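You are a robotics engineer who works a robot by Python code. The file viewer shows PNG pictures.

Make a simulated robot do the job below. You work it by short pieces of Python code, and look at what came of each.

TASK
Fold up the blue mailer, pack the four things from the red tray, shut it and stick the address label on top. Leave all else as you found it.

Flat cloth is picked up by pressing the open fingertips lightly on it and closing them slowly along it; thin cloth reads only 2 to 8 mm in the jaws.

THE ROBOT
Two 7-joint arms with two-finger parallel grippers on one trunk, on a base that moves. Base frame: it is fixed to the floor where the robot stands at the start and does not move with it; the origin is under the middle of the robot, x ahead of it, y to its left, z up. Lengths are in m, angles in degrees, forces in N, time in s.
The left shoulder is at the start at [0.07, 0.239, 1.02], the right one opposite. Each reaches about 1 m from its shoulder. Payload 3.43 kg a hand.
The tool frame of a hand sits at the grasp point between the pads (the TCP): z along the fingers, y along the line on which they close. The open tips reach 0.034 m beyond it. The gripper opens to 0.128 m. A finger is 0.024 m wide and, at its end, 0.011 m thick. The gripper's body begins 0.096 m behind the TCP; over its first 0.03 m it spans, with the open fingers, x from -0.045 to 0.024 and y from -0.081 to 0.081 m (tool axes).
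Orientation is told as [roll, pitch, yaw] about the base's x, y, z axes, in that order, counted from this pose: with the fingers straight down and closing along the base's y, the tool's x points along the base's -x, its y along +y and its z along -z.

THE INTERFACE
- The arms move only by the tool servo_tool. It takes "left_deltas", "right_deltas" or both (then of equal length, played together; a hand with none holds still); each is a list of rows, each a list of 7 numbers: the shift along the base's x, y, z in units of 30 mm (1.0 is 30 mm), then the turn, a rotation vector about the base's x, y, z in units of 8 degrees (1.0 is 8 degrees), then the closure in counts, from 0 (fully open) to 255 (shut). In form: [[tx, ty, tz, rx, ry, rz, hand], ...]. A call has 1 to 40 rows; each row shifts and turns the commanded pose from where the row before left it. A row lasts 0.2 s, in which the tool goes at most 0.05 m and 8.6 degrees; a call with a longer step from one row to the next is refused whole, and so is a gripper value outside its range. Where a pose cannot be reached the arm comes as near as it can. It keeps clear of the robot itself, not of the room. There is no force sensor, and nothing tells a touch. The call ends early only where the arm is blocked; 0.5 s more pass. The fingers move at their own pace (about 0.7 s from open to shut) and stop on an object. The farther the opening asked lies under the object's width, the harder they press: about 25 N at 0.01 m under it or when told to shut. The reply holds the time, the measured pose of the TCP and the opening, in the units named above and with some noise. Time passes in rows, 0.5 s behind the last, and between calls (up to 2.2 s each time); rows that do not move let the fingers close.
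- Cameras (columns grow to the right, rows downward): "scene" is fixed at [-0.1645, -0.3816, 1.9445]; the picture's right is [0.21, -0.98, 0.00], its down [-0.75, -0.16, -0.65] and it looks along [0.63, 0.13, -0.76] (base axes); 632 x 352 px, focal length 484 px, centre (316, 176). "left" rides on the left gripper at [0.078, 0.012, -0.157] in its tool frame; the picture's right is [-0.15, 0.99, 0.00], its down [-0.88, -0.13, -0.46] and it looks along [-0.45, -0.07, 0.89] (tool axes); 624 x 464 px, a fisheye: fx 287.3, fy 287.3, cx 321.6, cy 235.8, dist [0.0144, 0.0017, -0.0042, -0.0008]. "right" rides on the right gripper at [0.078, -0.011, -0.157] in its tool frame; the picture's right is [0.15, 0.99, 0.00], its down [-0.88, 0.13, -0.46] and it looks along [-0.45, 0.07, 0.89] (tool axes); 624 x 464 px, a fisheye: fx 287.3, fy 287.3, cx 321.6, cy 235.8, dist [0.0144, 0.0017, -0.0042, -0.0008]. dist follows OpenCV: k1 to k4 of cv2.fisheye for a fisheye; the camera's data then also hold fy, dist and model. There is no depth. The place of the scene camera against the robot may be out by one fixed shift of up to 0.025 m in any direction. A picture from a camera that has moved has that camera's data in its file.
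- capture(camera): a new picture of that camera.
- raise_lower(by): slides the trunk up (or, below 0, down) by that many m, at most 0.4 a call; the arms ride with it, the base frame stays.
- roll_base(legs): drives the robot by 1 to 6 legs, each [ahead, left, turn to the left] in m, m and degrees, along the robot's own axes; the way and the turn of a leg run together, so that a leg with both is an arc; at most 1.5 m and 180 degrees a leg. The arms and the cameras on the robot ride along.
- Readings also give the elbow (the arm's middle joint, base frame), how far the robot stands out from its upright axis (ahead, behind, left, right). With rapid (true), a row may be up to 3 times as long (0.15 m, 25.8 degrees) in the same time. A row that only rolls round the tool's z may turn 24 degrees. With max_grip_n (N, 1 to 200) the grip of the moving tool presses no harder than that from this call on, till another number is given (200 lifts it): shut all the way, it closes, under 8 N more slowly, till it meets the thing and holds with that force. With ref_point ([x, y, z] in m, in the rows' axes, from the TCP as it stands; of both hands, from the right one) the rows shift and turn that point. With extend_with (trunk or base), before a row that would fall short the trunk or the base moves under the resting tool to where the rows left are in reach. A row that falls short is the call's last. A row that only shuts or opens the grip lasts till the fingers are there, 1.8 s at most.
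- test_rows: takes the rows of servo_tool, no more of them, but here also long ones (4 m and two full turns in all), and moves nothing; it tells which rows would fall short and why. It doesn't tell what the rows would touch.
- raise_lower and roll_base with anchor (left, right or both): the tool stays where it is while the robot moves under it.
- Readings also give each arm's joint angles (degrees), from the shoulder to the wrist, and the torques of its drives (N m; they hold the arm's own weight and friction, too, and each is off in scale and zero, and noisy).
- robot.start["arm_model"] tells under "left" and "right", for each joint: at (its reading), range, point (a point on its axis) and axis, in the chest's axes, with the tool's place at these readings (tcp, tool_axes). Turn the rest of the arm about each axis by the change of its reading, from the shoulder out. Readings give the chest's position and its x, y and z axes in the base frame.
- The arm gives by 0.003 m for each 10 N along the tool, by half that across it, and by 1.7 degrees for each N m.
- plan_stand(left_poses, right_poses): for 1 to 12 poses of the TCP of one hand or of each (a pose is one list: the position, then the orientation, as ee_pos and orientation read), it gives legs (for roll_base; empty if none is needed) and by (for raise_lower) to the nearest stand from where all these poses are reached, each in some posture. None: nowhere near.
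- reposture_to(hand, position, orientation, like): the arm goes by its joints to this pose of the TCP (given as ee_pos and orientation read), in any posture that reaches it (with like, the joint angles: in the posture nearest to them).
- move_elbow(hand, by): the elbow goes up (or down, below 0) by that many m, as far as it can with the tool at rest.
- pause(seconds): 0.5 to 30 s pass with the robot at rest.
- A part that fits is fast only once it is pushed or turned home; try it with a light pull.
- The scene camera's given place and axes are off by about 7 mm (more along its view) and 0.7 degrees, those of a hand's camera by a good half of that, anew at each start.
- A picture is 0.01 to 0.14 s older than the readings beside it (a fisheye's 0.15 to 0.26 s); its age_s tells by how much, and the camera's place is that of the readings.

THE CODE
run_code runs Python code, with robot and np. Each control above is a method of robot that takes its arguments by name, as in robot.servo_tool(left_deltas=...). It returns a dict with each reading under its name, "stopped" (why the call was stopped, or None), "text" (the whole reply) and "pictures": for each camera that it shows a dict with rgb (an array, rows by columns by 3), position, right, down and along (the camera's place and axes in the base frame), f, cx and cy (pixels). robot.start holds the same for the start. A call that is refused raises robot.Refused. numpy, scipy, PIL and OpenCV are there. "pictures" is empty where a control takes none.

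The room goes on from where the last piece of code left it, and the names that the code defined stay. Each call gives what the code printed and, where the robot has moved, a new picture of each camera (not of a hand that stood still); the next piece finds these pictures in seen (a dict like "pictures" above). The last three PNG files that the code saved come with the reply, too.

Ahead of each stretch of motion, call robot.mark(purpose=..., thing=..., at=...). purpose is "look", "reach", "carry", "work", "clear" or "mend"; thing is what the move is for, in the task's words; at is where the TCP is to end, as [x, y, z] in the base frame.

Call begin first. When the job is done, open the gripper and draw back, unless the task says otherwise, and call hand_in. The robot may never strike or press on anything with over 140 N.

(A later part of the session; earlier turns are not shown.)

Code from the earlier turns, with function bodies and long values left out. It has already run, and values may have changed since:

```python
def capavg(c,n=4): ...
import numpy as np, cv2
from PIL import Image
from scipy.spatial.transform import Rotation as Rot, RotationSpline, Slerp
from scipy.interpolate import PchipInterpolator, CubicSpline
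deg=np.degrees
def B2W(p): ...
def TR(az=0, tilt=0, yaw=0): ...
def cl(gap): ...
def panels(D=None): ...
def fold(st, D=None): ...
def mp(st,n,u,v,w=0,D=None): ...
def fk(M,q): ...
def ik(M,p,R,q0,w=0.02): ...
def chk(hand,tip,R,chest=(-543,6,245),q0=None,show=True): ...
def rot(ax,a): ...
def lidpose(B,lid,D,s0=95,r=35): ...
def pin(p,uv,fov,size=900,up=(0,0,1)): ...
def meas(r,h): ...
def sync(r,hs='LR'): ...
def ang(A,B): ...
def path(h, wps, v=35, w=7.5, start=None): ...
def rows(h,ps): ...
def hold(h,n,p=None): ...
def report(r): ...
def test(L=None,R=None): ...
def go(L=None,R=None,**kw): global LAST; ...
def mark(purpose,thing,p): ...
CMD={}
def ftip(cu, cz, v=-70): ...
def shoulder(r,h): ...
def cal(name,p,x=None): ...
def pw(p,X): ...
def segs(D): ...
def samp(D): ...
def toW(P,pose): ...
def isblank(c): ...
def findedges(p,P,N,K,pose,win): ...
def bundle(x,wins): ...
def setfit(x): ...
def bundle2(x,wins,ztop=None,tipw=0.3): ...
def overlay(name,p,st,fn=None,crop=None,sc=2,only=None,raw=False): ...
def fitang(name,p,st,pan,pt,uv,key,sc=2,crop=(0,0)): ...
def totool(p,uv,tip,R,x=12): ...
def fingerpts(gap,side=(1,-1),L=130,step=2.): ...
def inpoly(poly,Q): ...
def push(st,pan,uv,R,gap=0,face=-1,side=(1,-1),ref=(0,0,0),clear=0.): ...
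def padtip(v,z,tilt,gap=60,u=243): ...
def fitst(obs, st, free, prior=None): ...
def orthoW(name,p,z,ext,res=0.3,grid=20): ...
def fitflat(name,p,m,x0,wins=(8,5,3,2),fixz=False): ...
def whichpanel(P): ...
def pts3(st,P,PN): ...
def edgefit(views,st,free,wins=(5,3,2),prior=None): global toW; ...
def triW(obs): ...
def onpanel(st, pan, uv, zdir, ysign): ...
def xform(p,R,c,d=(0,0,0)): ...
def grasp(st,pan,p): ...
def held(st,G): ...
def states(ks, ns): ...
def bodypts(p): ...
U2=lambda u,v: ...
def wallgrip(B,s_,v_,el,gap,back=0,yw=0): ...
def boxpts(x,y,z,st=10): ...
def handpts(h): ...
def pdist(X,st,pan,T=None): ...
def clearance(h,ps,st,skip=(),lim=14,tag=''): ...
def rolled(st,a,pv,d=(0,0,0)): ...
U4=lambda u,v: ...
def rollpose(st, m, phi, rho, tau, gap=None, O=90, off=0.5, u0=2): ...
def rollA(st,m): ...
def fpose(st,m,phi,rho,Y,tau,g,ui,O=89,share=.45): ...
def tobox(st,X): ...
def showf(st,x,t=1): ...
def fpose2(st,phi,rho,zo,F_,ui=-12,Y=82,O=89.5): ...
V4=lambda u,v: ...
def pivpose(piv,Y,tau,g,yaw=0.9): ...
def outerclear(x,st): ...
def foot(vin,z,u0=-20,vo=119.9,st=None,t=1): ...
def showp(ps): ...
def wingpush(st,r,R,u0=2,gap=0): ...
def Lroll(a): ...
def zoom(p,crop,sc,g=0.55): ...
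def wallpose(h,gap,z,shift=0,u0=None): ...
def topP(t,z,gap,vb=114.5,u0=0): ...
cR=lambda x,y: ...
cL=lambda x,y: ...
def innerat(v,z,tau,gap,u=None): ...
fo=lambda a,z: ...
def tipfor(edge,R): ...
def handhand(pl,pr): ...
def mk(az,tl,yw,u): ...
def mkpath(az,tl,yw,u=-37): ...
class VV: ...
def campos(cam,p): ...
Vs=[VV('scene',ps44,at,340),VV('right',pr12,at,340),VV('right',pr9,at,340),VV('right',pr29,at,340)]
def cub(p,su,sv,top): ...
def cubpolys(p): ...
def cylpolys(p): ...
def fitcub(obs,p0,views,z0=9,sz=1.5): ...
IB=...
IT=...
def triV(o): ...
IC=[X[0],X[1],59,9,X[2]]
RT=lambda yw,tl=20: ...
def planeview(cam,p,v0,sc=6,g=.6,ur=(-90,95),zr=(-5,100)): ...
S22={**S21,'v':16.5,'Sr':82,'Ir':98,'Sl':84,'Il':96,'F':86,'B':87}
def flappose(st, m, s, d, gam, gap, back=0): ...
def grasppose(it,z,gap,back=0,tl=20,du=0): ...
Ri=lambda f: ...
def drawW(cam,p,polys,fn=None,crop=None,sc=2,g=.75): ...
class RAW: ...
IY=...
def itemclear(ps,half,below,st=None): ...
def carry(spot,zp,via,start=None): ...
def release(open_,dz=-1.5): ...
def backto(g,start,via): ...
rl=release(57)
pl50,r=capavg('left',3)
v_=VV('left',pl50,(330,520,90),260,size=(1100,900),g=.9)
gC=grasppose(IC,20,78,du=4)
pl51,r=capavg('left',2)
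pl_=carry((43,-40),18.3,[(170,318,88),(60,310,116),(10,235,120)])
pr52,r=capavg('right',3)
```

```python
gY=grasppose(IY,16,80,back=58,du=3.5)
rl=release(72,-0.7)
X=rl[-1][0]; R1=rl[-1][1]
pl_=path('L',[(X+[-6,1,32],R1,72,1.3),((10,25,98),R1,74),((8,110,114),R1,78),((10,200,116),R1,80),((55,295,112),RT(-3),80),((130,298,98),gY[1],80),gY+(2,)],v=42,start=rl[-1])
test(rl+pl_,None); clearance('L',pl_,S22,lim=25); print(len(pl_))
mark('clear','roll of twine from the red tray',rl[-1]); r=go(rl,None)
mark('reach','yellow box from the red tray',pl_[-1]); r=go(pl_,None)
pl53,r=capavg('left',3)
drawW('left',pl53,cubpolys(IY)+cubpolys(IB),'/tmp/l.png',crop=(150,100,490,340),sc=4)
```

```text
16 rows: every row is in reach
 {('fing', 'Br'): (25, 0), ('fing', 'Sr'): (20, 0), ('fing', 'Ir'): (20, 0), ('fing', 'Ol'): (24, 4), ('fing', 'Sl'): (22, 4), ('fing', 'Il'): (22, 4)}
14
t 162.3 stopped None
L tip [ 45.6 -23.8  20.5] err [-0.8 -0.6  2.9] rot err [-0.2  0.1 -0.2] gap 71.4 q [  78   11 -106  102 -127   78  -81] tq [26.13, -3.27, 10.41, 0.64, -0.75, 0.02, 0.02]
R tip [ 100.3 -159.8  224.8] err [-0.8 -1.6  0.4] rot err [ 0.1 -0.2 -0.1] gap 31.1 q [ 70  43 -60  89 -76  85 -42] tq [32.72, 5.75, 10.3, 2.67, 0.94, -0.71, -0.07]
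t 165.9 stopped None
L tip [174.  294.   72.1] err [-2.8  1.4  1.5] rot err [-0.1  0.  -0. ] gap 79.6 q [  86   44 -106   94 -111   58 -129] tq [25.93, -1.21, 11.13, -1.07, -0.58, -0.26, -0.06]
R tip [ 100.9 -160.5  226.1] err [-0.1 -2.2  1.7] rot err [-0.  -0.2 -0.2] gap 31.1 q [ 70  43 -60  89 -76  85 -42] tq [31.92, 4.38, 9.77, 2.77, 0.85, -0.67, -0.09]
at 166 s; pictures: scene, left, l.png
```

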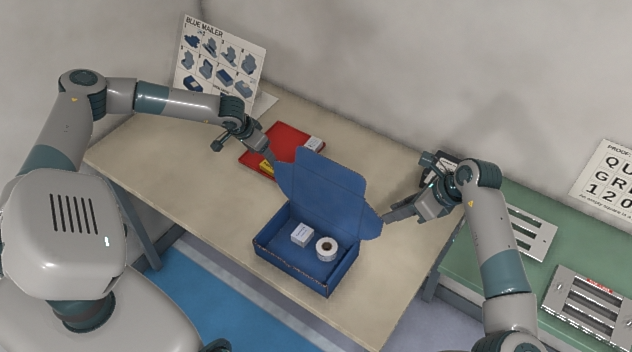

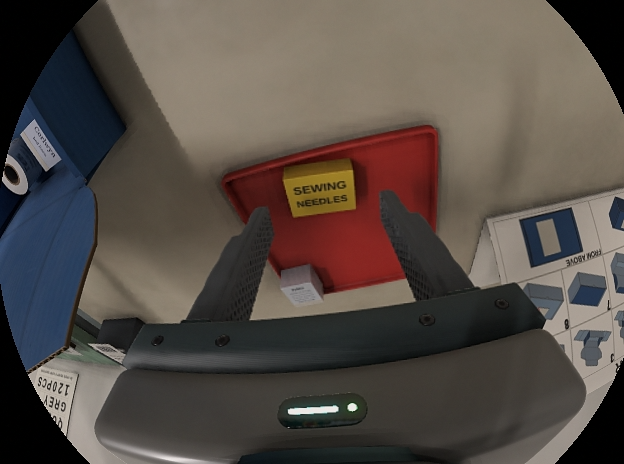

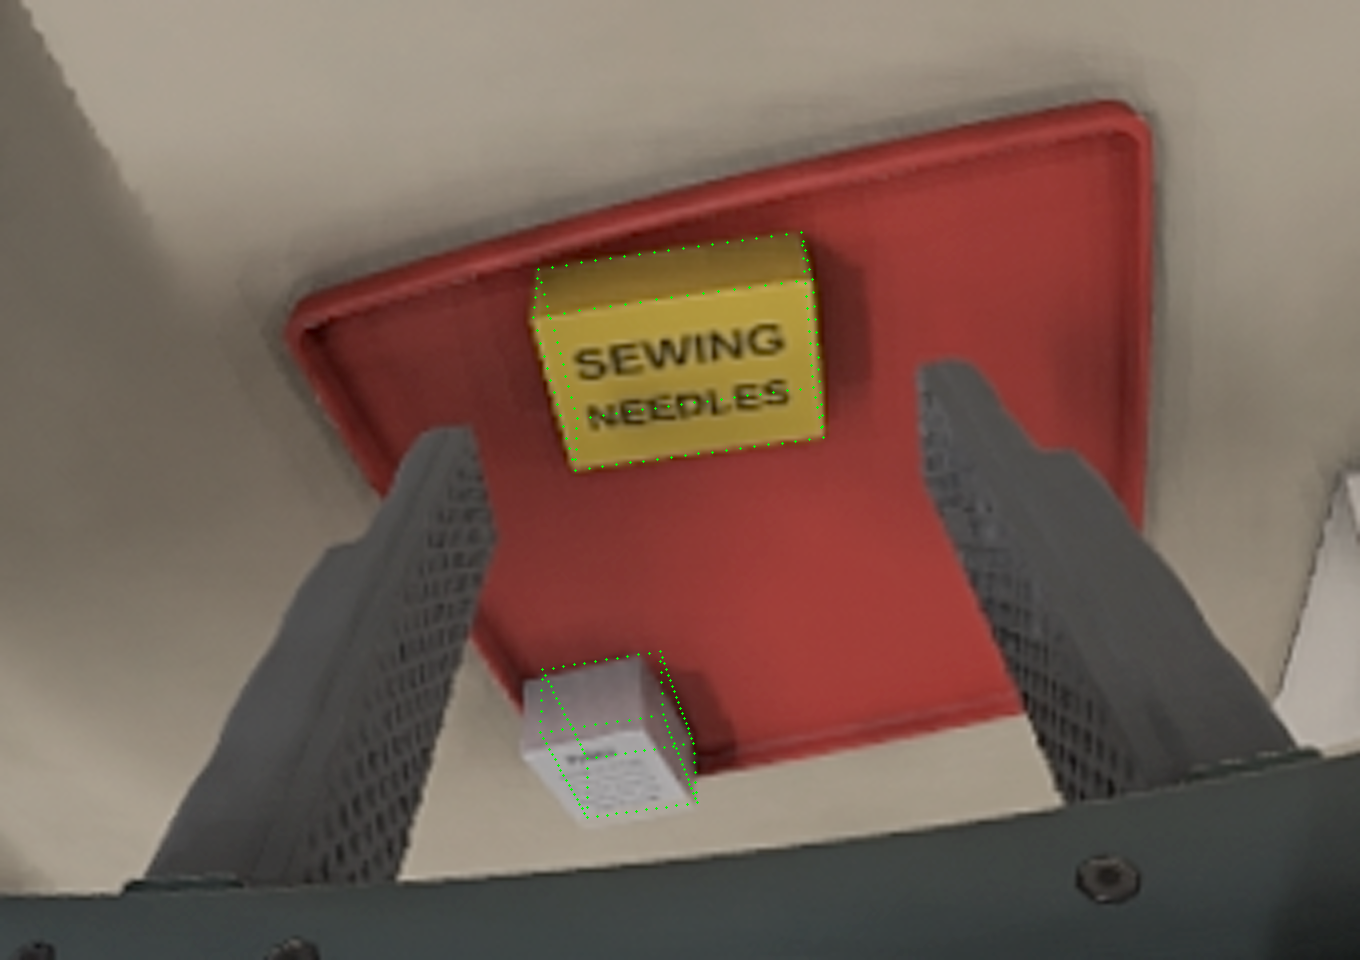

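```python
v5=RAW('left',pl53,(150,100),4); v5.f/=5; VV3=Vs+[v5]
IB=fitcub([(4,-1,-1,1,(524,750)),(4,-1,1,1,(644,729)),(4,1,1,1,(694,808)),(4,1,-1,1,(587,828)),(4,-1,-1,0,(525,684)),(4,-1,1,0,(639,657)),(0,1,1,1,(630,240)),(0,1,-1,1,(708,286)),(0,-1,1,1,(560,305)),(2,-1,1,1,(477,345)),(2,1,1,1,(616,345)),(2,1,-1,1,(630,400)),(2,-1,-1,1,(475,398))],IB,VV3)
gY=grasppose(IY,17.5,77,du=3.5); gY=(gY[0]+[0,-.5,0],gY[1],77)
pl_=path('L',[gY+(3.5,)]); pl_+=[(gY[0],gY[1],46.)]
mark('reach','yellow box from the red tray',pl_[-1])
r=go(pl_,None,max_grip_n=14)
pl54,r=capavg('left',2)
drawW('left',pl54,cubpolys(IY)+cubpolys(IB),'/tmp/l.png',crop=(150,100,490,340),sc=4)
```

```text
[337.4 230.9   3.5  51.7  38.6  11.9  37.8] rms 1.33
t 168.5 stopped None
L tip [195.9 290.7  19.8] err [-0.7  0.6  2.3] rot err [ 0.1  0.2 -0.2] gap 59.6 q [  81   40 -106   86 -112   53 -131] tq [27.79, -0.69, 10.62, -1.33, -0.42, -0.31, -0.1]
R tip [ 101.1 -160.5  225.8] err [ 0.  -2.2  1.4] rot err [-0.  -0.1 -0.1] gap 31.1 q [ 70  43 -60  89 -76  85 -42] tq [32.32, 4.31, 10.03, 2.33, 0.87, -0.72, -0.1]
at 169 s; pictures: scene, left, l.png
```

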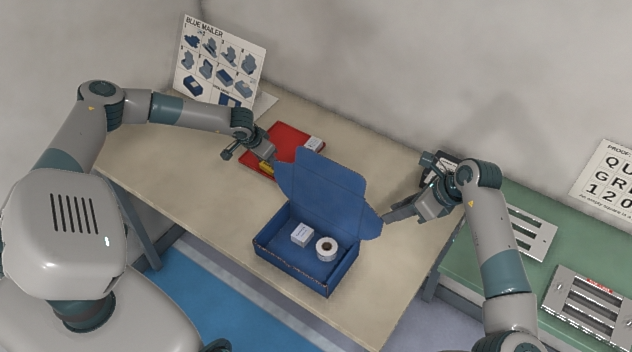

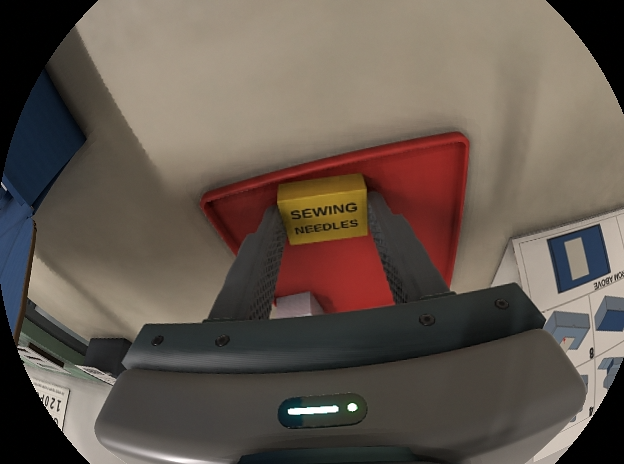

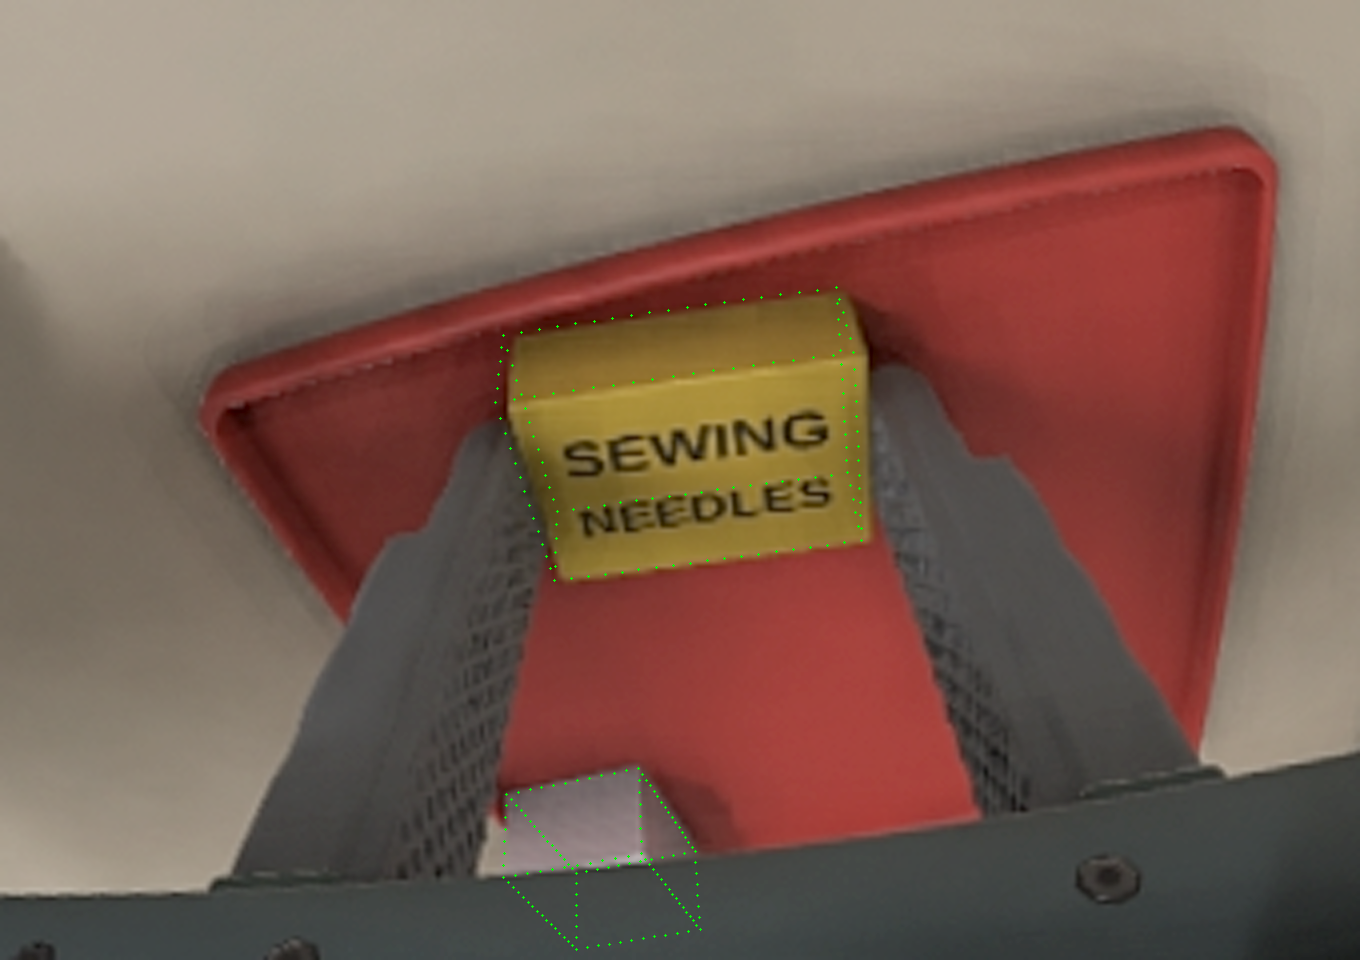

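```python
pl_=carry((-16,-39),15.3,[(110,305,92),(5,240,117)])
test(pl_,None); clearance('L',pl_,S22,lim=25); itemclear(pl_,(26,30),12); print(len(pl_))
mark('carry','yellow box from the red tray',pl_[-1])
r=go(pl_,None)
pr55,r=capavg('right',3)
Image.fromarray(zoom(pr55,(180,20,380,220),5,.7)).save('/tmp/r.png')
```

```text
18 rows: every row is in reach
 {'table': (6, 17), ('fing', 'base'): (3, 17)}
item {}
18
t 172.5 stopped None
L tip [-14.9 -24.2  19.8] err [-2.3 -1.6  4.5] rot err [-0.1 -0.2 -0.2] gap 59.6 q [  77   11 -107  112 -129   83  -72] tq [23.56, -2.57, 9.03, 0.45, -0.43, -0.05, -0.05]
R tip [ 101.  -159.5  225.7] err [-0.1 -1.3  1.3] rot err [ 0.1 -0.2 -0.2] gap 31.1 q [ 71  43 -60  89 -76  85 -42] tq [31.06, 4.92, 9.66, 2.05, 0.87, -0.65, -0.11]
at 172 s; pictures: scene, left, r.png
```

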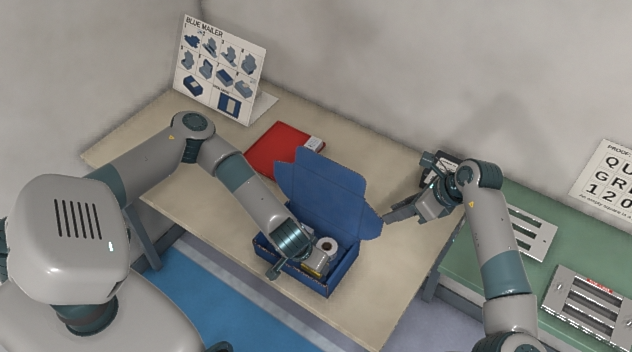

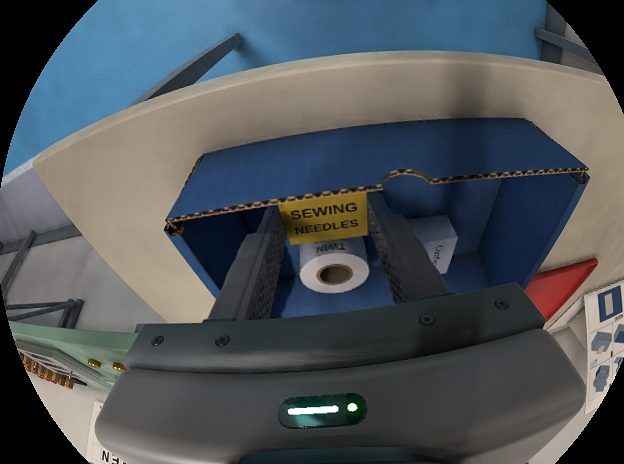

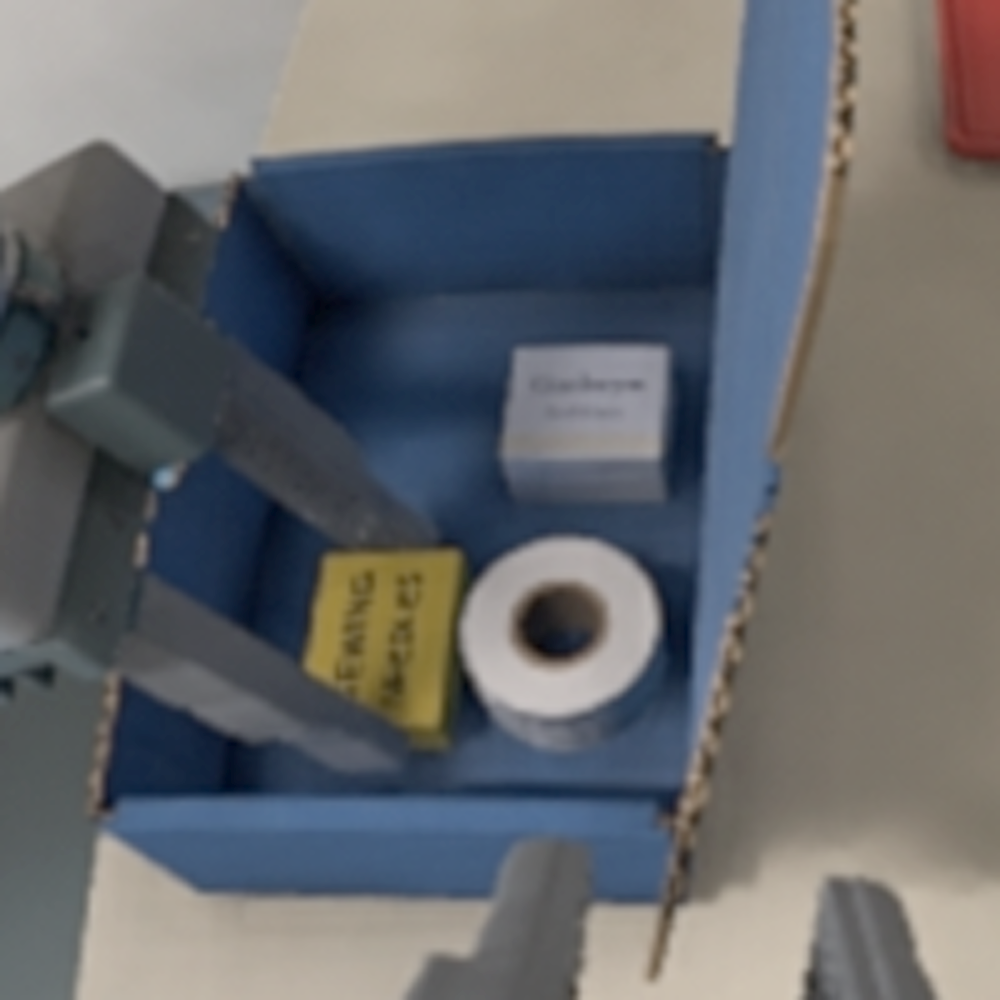

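```python
gB=grasppose(IB,22.5,58,back=58,du=3,tl=23)
rl=release(75,0)
X=rl[-1][0]; R1=rl[-1][1]
pl_=path('L',[(X+[-3,1,32],R1,75,1.3),((-10,25,98),R1,74),((-3,110,114),R1,70),((8,200,116),R1,66),((62,296,114),RT(2,21),62),((190,292,106),RT(3,22),60),((285,240,94),gB[1],58),gB+(1.7,)],v=42,start=rl[-1])
test(rl+pl_,None); clearance('L',pl_,S22,lim=30); print(len(pl_))
mark('clear','yellow box from the red tray',rl[-1]); r=go(rl,None)
mark('reach','second white box from the red tray',pl_[-1]); r=go(pl_,None)
pl56,r=capavg('left',3)
drawW('left',pl56,cubpolys(IB)+cubpolys(IT),'/tmp/l.png',crop=(150,100,490,340),sc=4)
```

```text
20 rows: every row is in reach
 {('fing', 'base'): (26, 0), ('fing', 'Fr'): (23, 0), ('fing', 'Or'): (26, 0), ('fing', 'Sr'): (19, 0), ('fing', 'Ir'): (19, 0), 'table': (29, 0), ('fing', 'Sl'): (22, 4), ('fing', 'Il'): (22, 4), ('fing', 'Ol'): (25, 4), ('body', 'Dl'): (27, 12)}
18
t 173.1 stopped None
L tip [-14.8 -23.9  16.2] err [-2.2 -1.3  0.9] rot err [-0.  -0.   0.3] gap 75.4 q [  77   11 -107  112 -129   83  -72] tq [24.89, -2.21, 10.63, 1.17, -0.78, 0.08, -0.03]
R tip [ 101.7 -160.5  224.4] err [ 0.6 -2.3  0. ] rot err [ 0.1 -0.2 -0.1] gap 31.1 q [ 71  43 -60  89 -76  85 -42] tq [33.0, 5.88, 9.96, 3.19, 0.82, -0.65, -0.06]
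t 177.3 stopped None
L tip [316.7 230.1  78.9] err [-1.1  0.5  3. ] rot err [-0.1 -0.   0.1] gap 58.6 q [  84   24 -101   61 -106   59 -133] tq [32.17, -1.25, 9.34, -1.51, -0.68, -0.45, -0.03]
R tip [ 101.6 -160.3  224.8] err [ 0.6 -2.   0.4] rot err [-0.  -0.2 -0.2] gap 31.1 q [ 70  43 -60  89 -76  85 -42] tq [31.98, 5.7, 10.18, 2.88, 0.99, -0.67, -0.17]
at 177 s; pictures: scene, left, l.png
```

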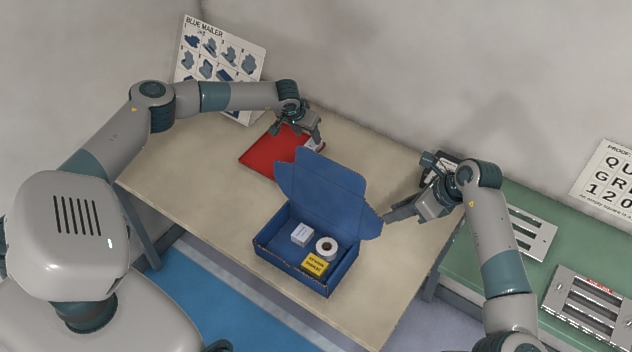

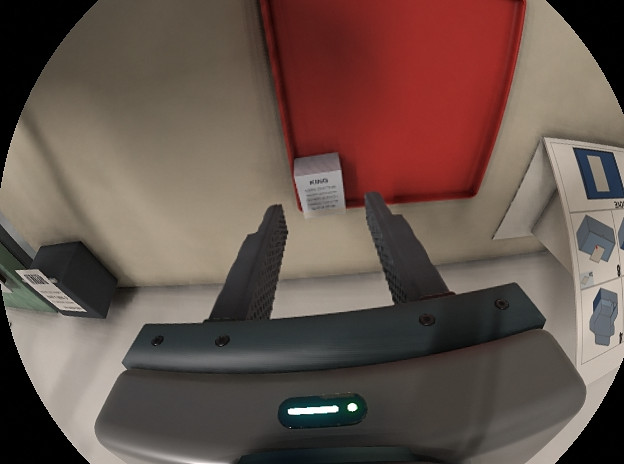

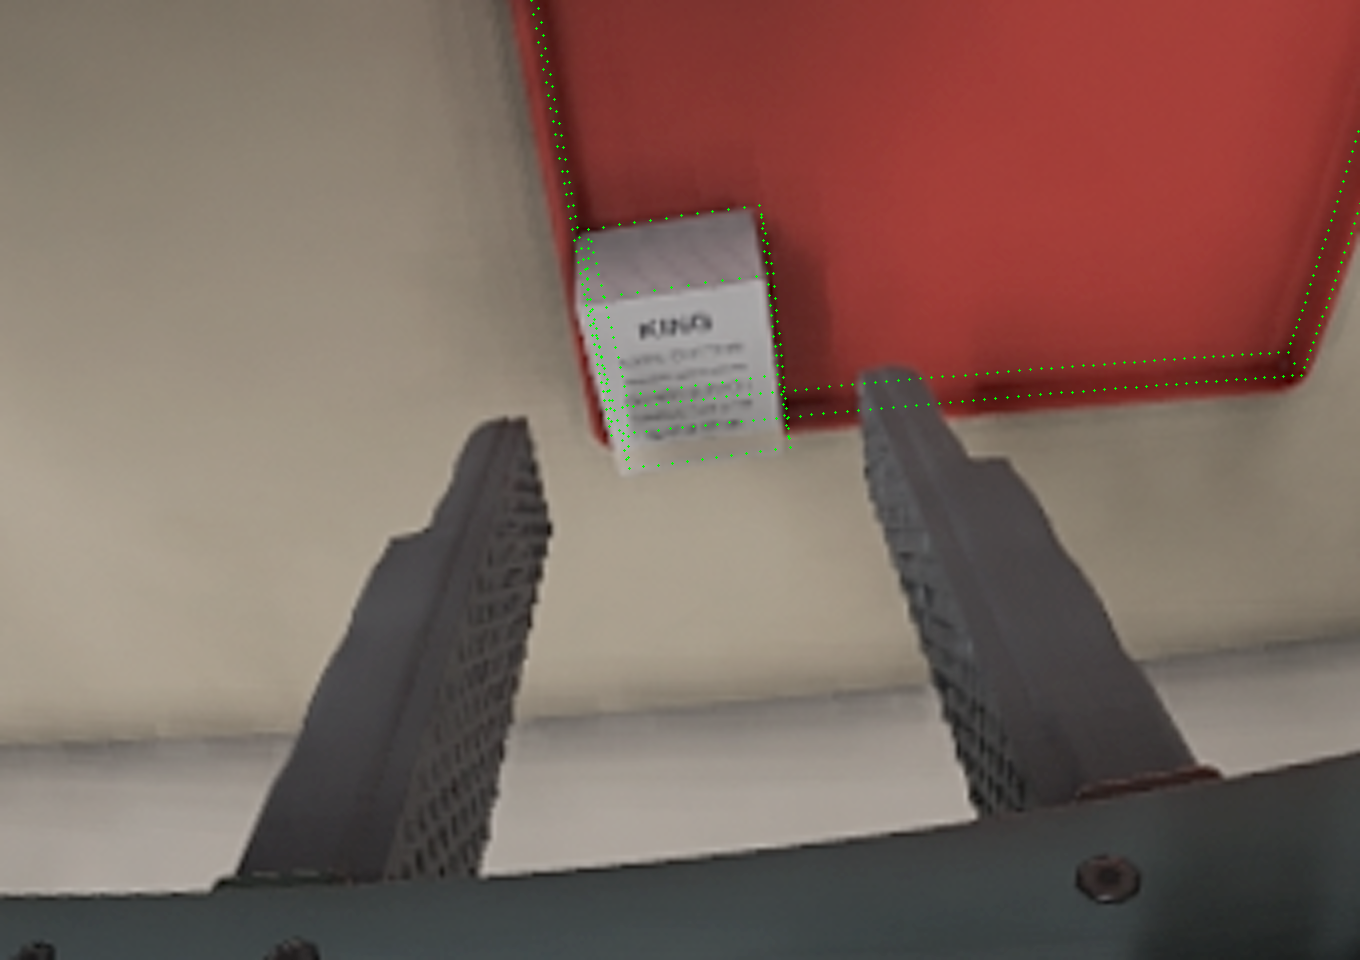

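```python
gB=grasppose(IB,23,56,du=4,tl=23); gB=(gB[0]+[0,-0.5,0],gB[1],56)
pl_=path('L',[gB+(3.5,)]); pl_+=[(gB[0],gB[1],26.)]
mark('reach','second white box from the red tray',pl_[-1])
r=go(pl_,None,max_grip_n=14)
pl57,r=capavg('left',2)
drawW('left',pl57,cubpolys(IB)+cubpolys(IT),'/tmp/l.png',crop=(150,100,490,340),sc=4)
```

```text
t 179.9 stopped None
L tip [340.7 231.3  25.4] err [-0.7  0.9  2.4] rot err [-0.1  0.2 -0. ] gap 37.3 q [  78   18 -100   46 -104   54 -141] tq [33.55, -1.61, 7.61, -2.01, -0.65, -0.33, -0.01]
R tip [ 101.6 -160.3  224.7] err [ 0.5 -2.   0.3] rot err [-0.  -0.1 -0.1] gap 31.1 q [ 70  43 -60  89 -76  85 -42] tq [32.48, 4.8, 9.89, 2.78, 0.94, -0.7, -0.13]
at 180 s; pictures: scene, left, l.png
```

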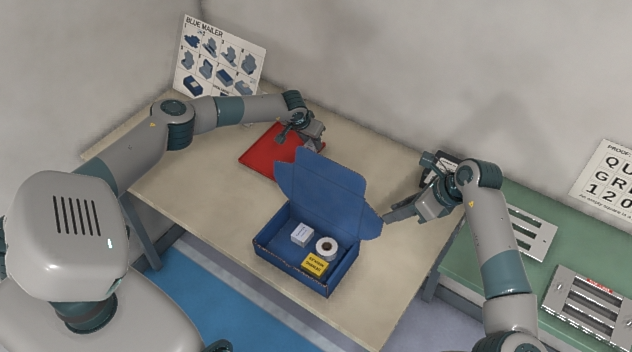

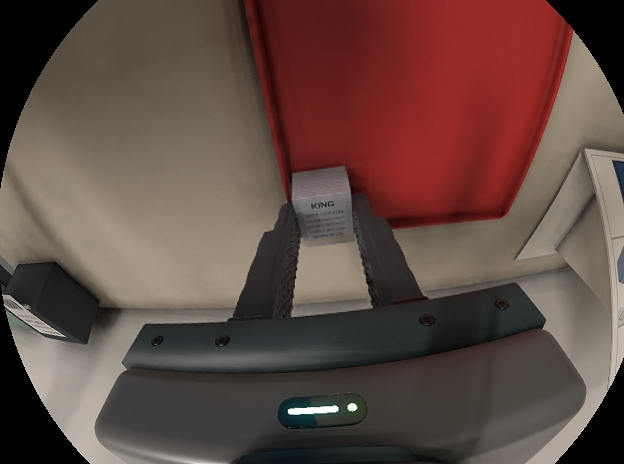

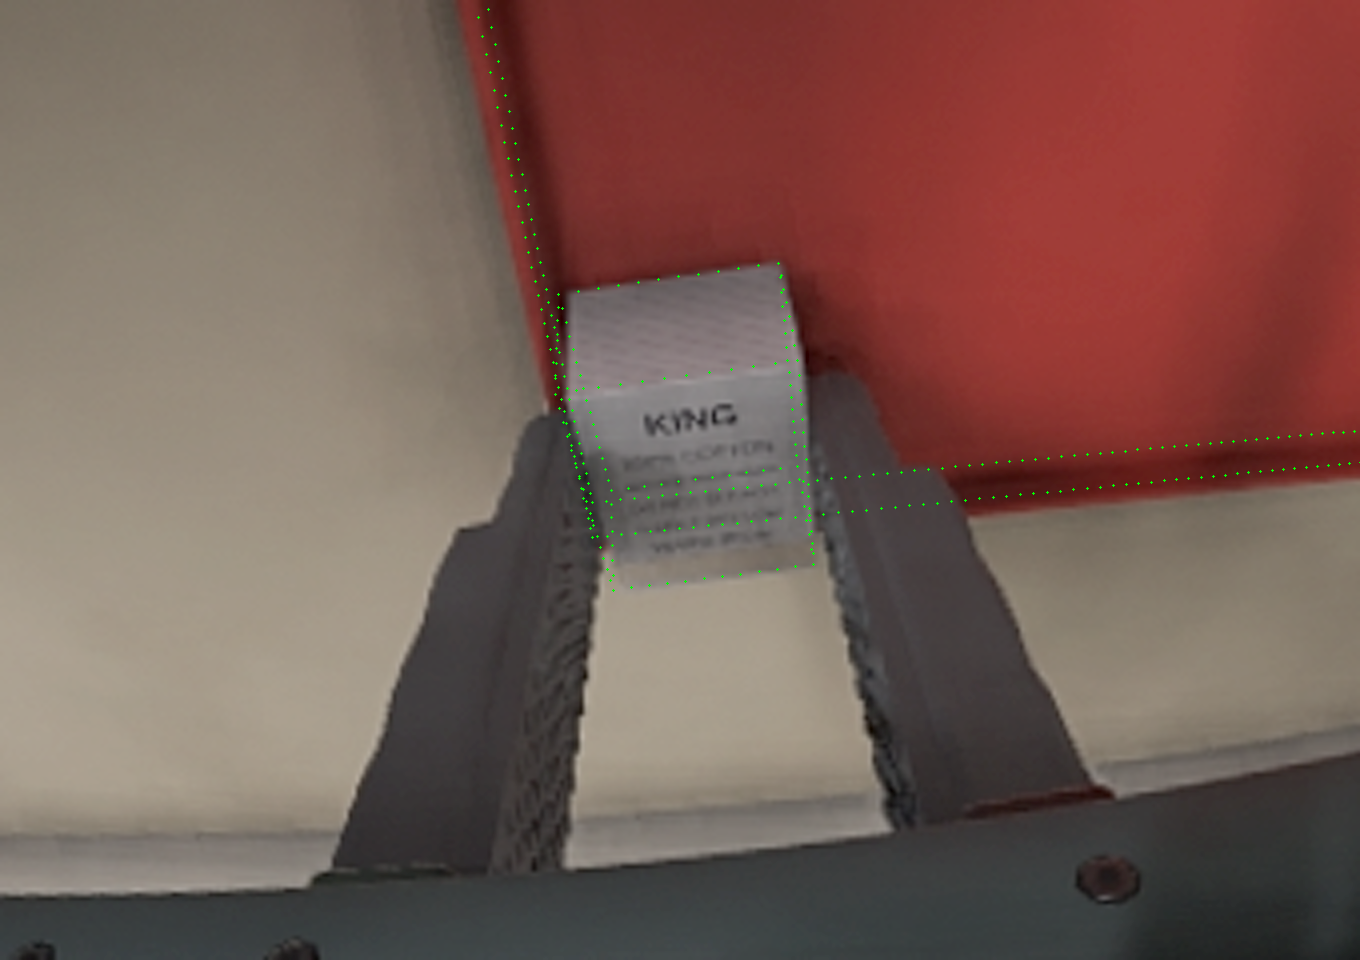

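```python
_RT=RT; RT=lambda yw,tl=23: _RT(yw,tl)
pl_=carry((-15,42),22.3,[(290,252,80),(190,298,102),(62,302,118),(0,235,120)])
RT=_RT
test(pl_,None); clearance('L',pl_,S22,lim=28); itemclear(pl_,(30,20),16); print(len(pl_))
mark('carry','second white box from the red tray',pl_[-1])
r=go(pl_,None)
pr58,r=capavg('right',6); ps58,r=capavg('scene',6); pl58,r=capavg('left',4)
Image.fromarray(zoom(pr58,(180,20,380,220),5,.7)).save('/tmp/r.png')
```

```text
20 rows: every row is in reach
 {'table': (12, 19), ('fing', 'base'): (9, 19), ('fing', 'F'): (26, 19)}
item {}
20
t 184.3 stopped None
L tip [-13.1  55.8  24.7] err [-1.  -2.6  2.4] rot err [-0.4  0.1 -0.1] gap 37.3 q [  76   22 -108  121 -136   83  -73] tq [24.16, -1.63, 9.39, 1.49, -0.84, -0.03, -0.05]
R tip [ 101.5 -160.7  224.6] err [ 0.4 -2.4  0.2] rot err [-0.  -0.1 -0.1] gap 31.1 q [ 70  43 -60  89 -76  85 -42] tq [32.23, 5.51, 10.43, 2.52, 0.91, -0.76, -0.11]
at 184 s; pictures: scene, left, r.png
```

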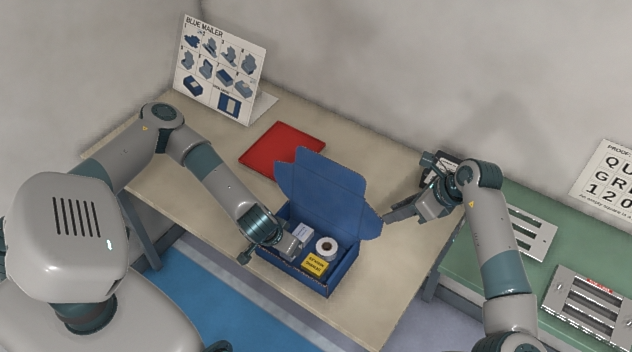

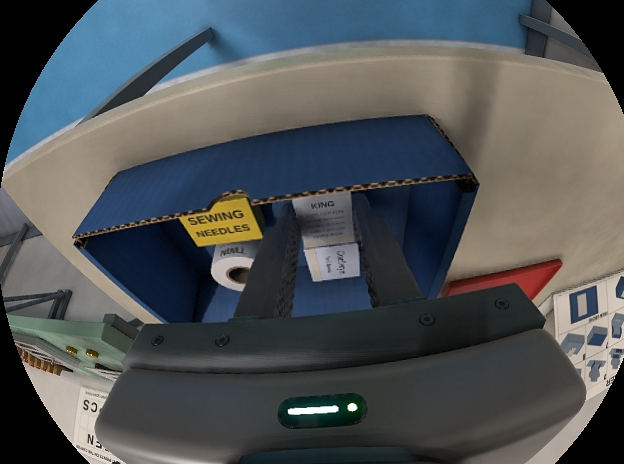

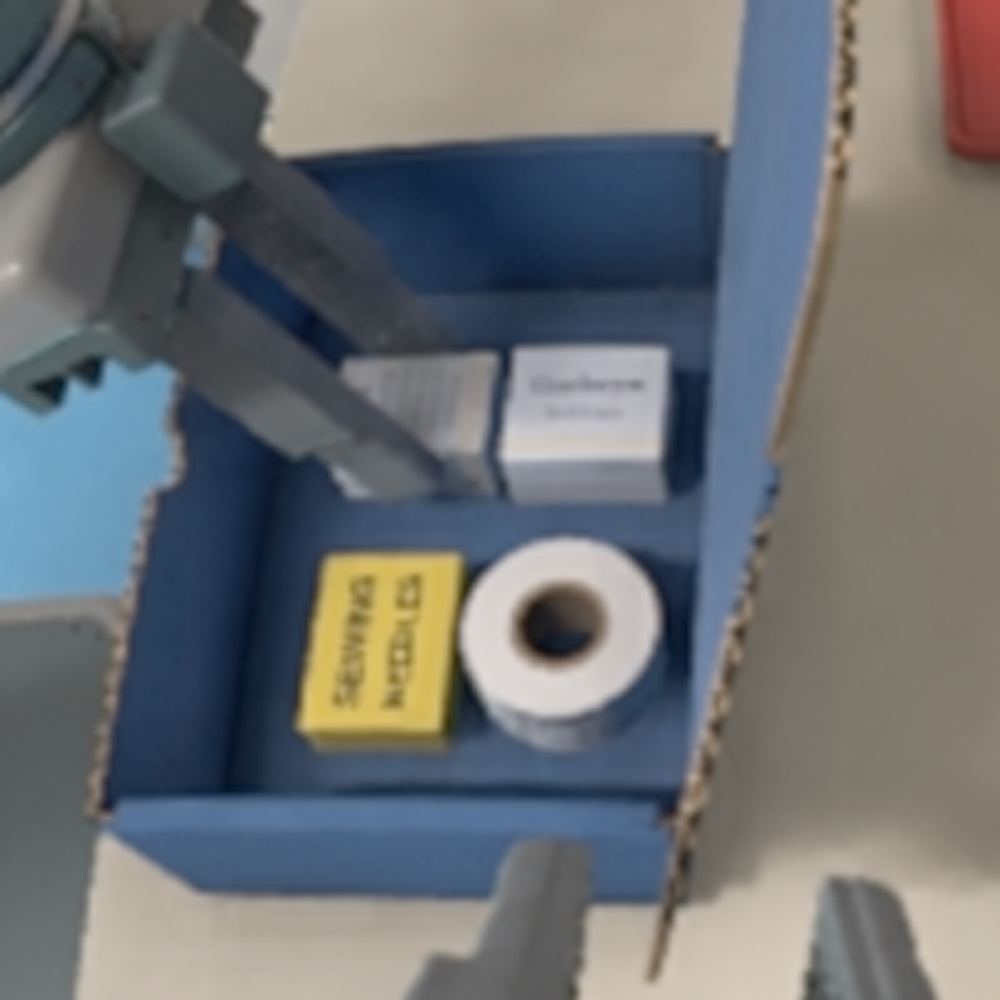

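```python
S23={**S22,'Dr':4}
overlay('right',pr58,S23,'/tmp/r.png',crop=(180,0,400,240),sc=5)
overlay('scene',ps58,S23,'/tmp/s.png',crop=(235,130,405,310),sc=7)
overlay('left',pl58,S23,'/tmp/l.png',crop=(50,90,520,340),sc=3)
```

```text
at 184 s; pictures: r.png, s.png, l.png
```

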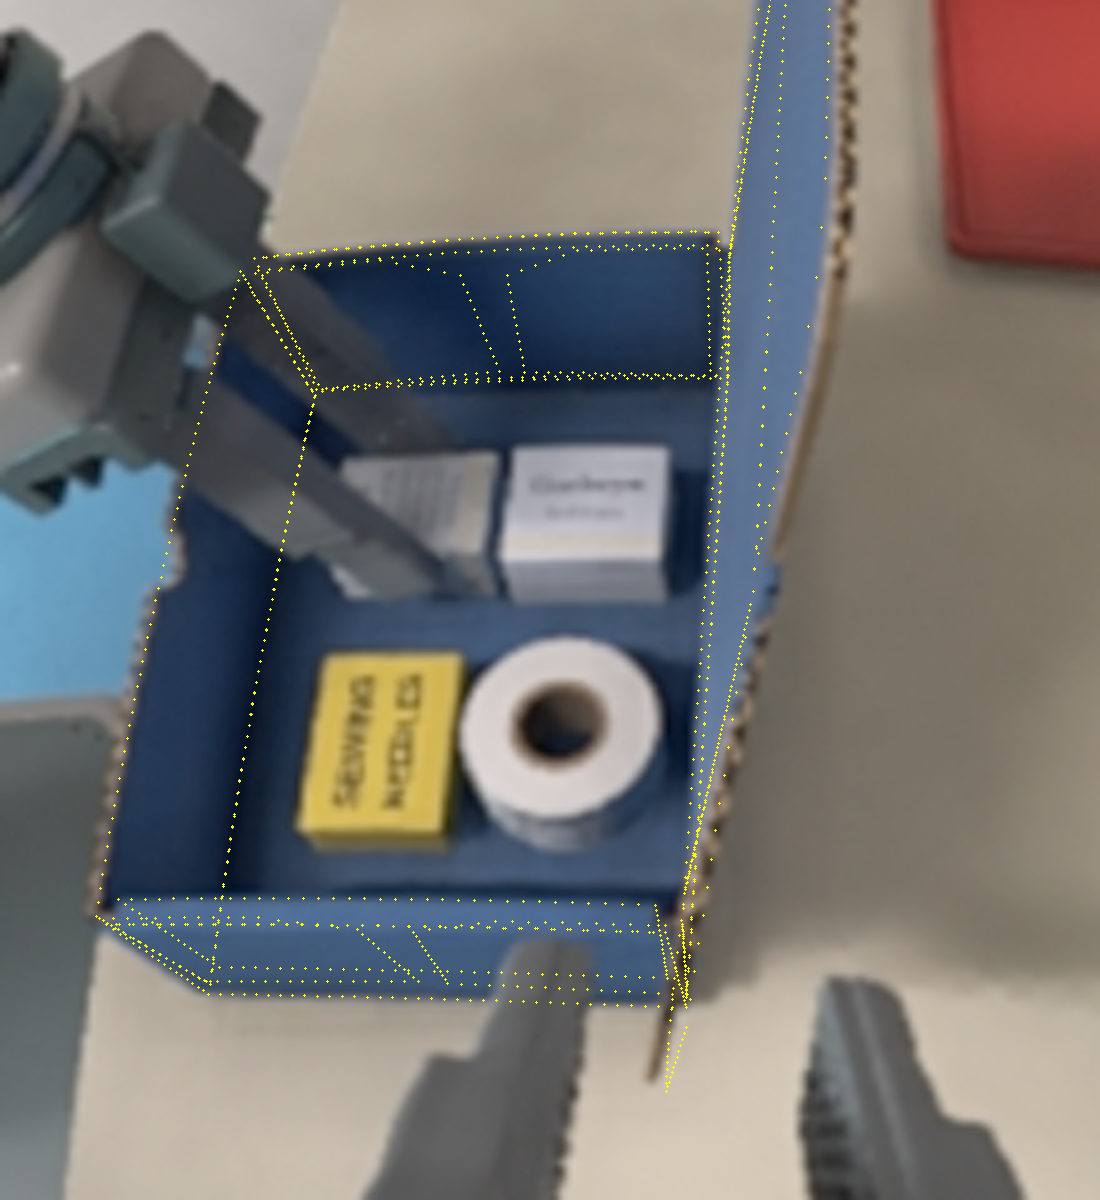

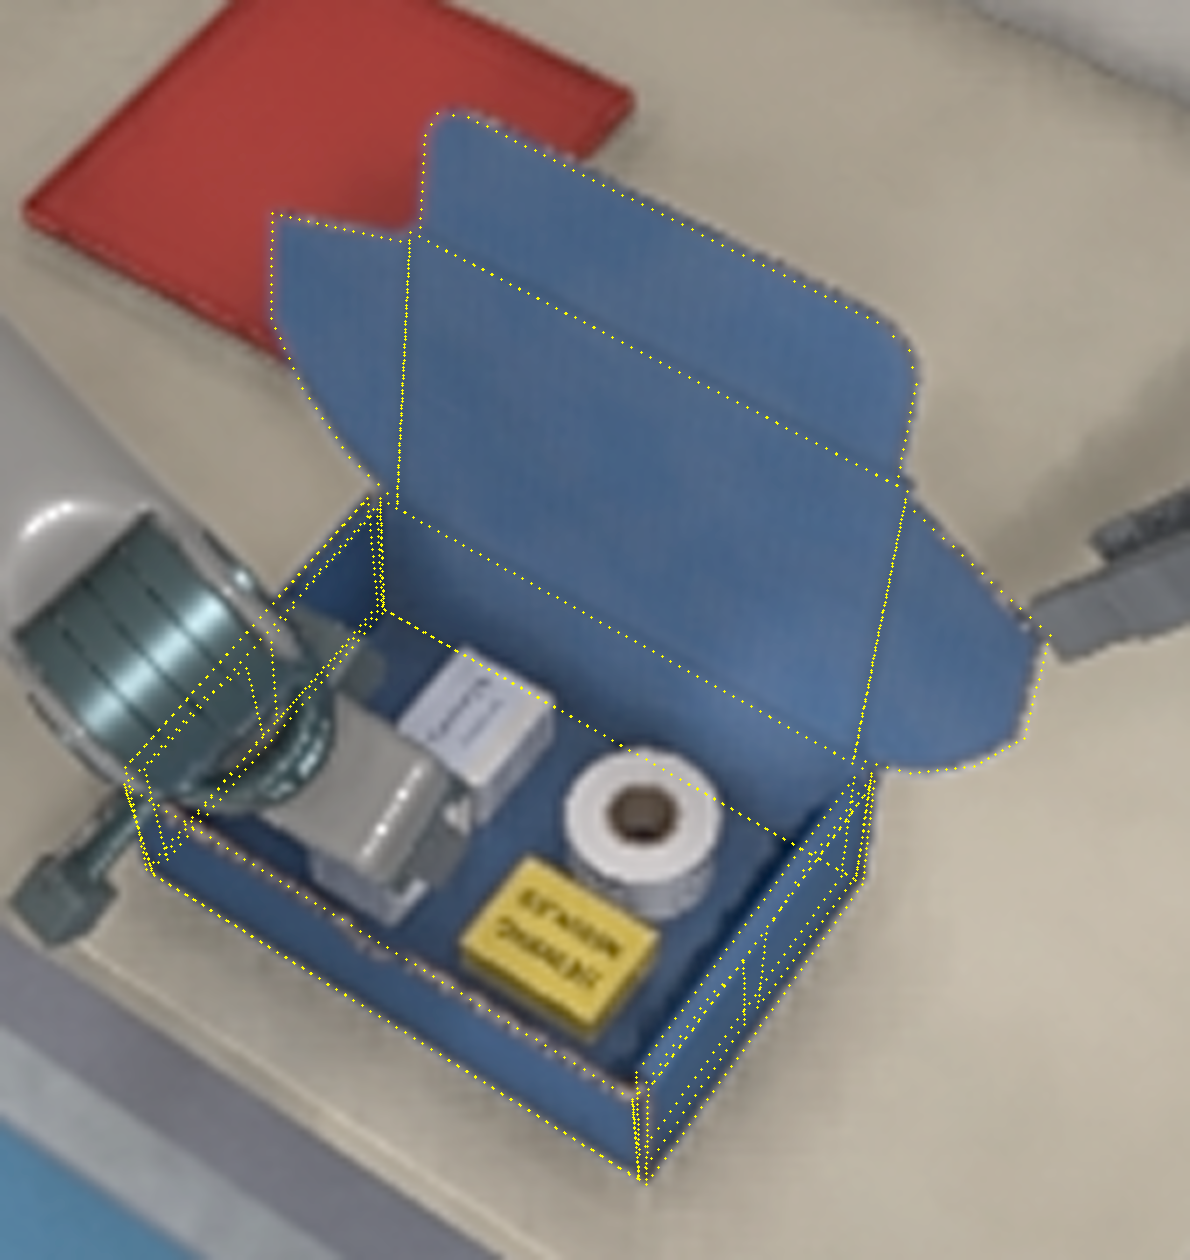

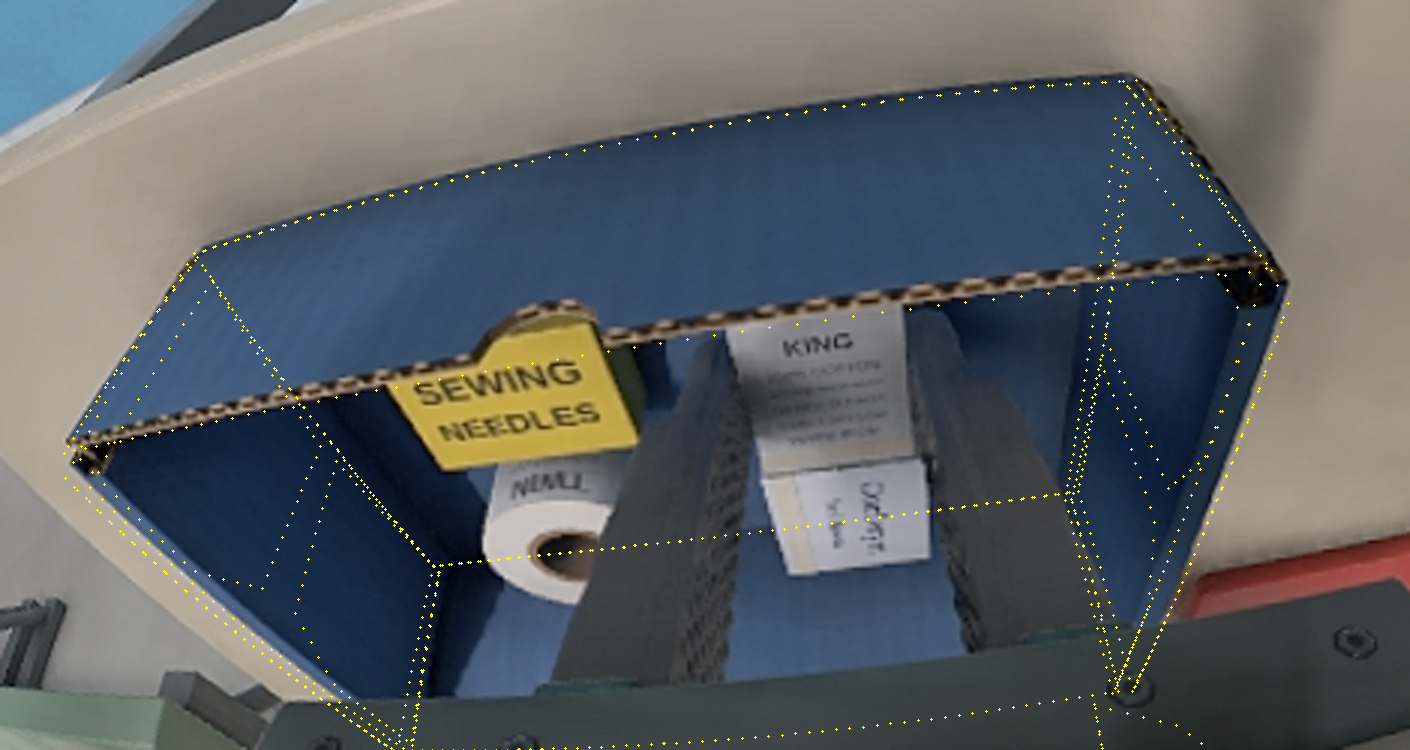

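```python
cc=lambda crop,sc: (lambda x,y: np.array([(x+.5)/sc-.5+crop[0],(y+.5)/sc-.5+crop[1]]))
a,b,c=cc((180,0),5),cc((50,90),3),cc((235,130),7)
obs=[('right',pr58,'F',(-149.1,-115),a(97,913)),('right',pr58,'Dr',(271.5,-170.9),a(652,1080)),('right',pr58,'T',(298.5,-102.4),a(778,555)),('right',pr58,'T',(360,-97),a(836,268)),('right',pr58,'Or',(-76.4,-118.3,-1.4),a(200,990)),
('left',pl58,'F',(-149.1,-115),b(70,440)),('left',pl58,'F',(-149.1,115),b(1272,260)),('left',pl58,'F',(-76.4,115,-1.4),b(1133,73)),('left',pl58,'F',(-76.4,-115,-1.4),b(198,250)),
('scene',ps58,'Dl',(271.5,170.9),c(273,213)),('scene',ps58,'Dr',(271.5,-170.9),c(1042,637)),('scene',ps58,'lid',(298.5,-106.8),c(912,483)),('scene',ps58,'lid',(298.5,106.8),c(411,229))]
S23=fitst(obs,{**S23,'Dl':0},['u','v','yaw','F','B','lid','Dr','Dl','T'],prior={'B':1.5,'T':2,'Dl':3})
print(S23)
def st_at(al,D,T_=None,st=None,B=None):
    st=st or S23; B=st['B'] if B is None else B
    s={**st,'B':B,'lid':180-al-B,'Dl':D,'Dr':D}
    if T_ is not None: s['T']=T_
    return s
al0=180-S23['B']-S23['lid']; print(al0)
```

```text
{'u': 3.3, 'v': 17.6, 'yaw': 0.6, 'F': 84.9, 'B': 86.5, 'lid': -5.3, 'Dr': 11.4, 'Dl': 0.2, 'T': 1.3} [ -0.7   0.1   0.6 -14.5  -0.6   1.2   0.1   0.9   2.    1.1  -2.2   3.2   1.9   0.3  -2.3  -0.    1.8  -0.9  -0.3  -0.5  -0.9   0.4  -0.6   0.
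  -0.2  -0.3  -0.3   0.7   0.1]
{'u': 3.3, 'v': 17.6, 'z': 6.9, 'yaw': 0.6, 'F': 84.9, 'Fr': 90, 'roll': 0, 'B': 86.5, 'pitch': 0, 'lid': -5.3, 'T': 1.3, 'Dr': 11.4, 'Br': 90, 'Fl': 90, 'Bl': 90, 'Ol': 90, 'Sl': 84, 'Il': 96, 'Or': 90, 'Sr': 82, 'Ir': 98, 'Dl': 0.2}
98.8
at 184 s; pictures: none, as the robot has not moved
```

```python
S23['Dr']=10.5
GS,GD,GG=95,33,35
def foldseq(st,keys,gap=0):
    # keys: (alpha, fraction of the flap fold, rows)
    ks=np.cumsum([0]+[k[2] for k in keys]); al=PchipInterpolator(ks,[180-st['B']-st['lid']]+[k[0] for k in keys]); fr=PchipInterpolator(ks,[0]+[k[1] for k in keys])
    out=[]
    for i in range(1,ks[-1]+1):
        s={**st,'lid':180-float(al(i))-st['B']}
        for m in 'lr': s['D'+m]=st['D'+m]+(94-st['D'+m])*float(fr(i))
        out.append(s)
    return out
SS2=foldseq(S23,[(97,.5,6),(84,.98,7),(64,1,3),(42,1,4)])
pLf=[list(flappose(s,'l',GS,GD,GG,0)) for s in SS2]; pRf=[list(flappose(s,'r',GS,GD,GG,0)) for s in SS2]
print([round(deg(Rot.from_matrix(a[1]@b[1].T).magnitude()),1) for a,b in zip(pLf[1:],pLf)])
rl=release(54,0); X=rl[-1][0]; R1=rl[-1][1]
wL=flappose(S23,'l',GS,GD,GG,30,back=62); wR=flappose(S23,'r',GS,GD,GG,30,back=62)
sl=Slerp([0,1],Rot.from_matrix([R1,wL[1]])); Ri=lambda f: sl(f).as_matrix()
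pl_=path('L',[(X+[-3,1,32],R1,54,1.3),((-12,75,108),Ri(.04),50,1.6),((0,160,160),Ri(.3),42,3),((35,215,215),Ri(.65),34,4),wL+(4,)],w=8.3,start=rl[-1])
inL=path('L',[flappose(S23,'l',GS,GD,GG,22)+(3,)],start=pl_[-1]); inR=path('R',[flappose(S23,'r',GS,GD,GG,22)+(3,)])
print(len(pl_)); clearance('L',pl_,S23,lim=25)
allL=pl_+inL+pLf; allR=hold('R',len(pl_))+inR+pRf; print(len(allL))
test(allL,allR); print(handhand(pLf,pRf)); showp([pLf[-1],pRf[-1]])
```

```text
[np.float64(8.2), np.float64(8.0), np.float64(7.7), np.float64(7.5), np.float64(7.2), np.float64(7.6), np.float64(8.2), np.float64(8.3), np.float64(7.8), np.float64(6.8), np.float64(5.4), np.float64(3.8), np.float64(5.3), np.float64(7.6), np.float64(7.2), np.float64(5.9), np.float64(5.7), np.float64(5.4), np.float64(5.0)]
16
 {('fing', 'Sl'): (24, 2), ('fing', 'Il'): (24, 2), ('fing', 'Dl'): (23, 15)}
39
39 rows: left hand would fall short: row 37, 38, 39 (row 37: joint 3, 5, 6 at its end (1 is at the shoulder); short by 0.011 m and 5.0 degrees; another posture of the arm reaches the last pose; with extend_with the robot looks for a place from which the rows are in reach)
right hand would fall short: row 37, 38, 39 (row 37: joint 3, 5, 6 at its end (1 is at the shoulder); short by 0.009 m and 4.0 degrees; another posture of the arm reaches the last pose; with extend_with the robot looks for a place from which the rows are in reach)
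[253, 249, 244, 238, 232, 203, 174, 142, 112, 86, 65, 51, 37, 32, 28, 26, 26, 26, 26, 26]
[ -9.6 121.9 118.5] z [ 0.99  0.05 -0.12] y [ 0.06 -1.    0.05] g 0
[ -7.4 -87.  118.5] z [ 0.99 -0.03 -0.12] y [-0.04 -1.   -0.05] g 0
at 184 s; pictures: scene
```

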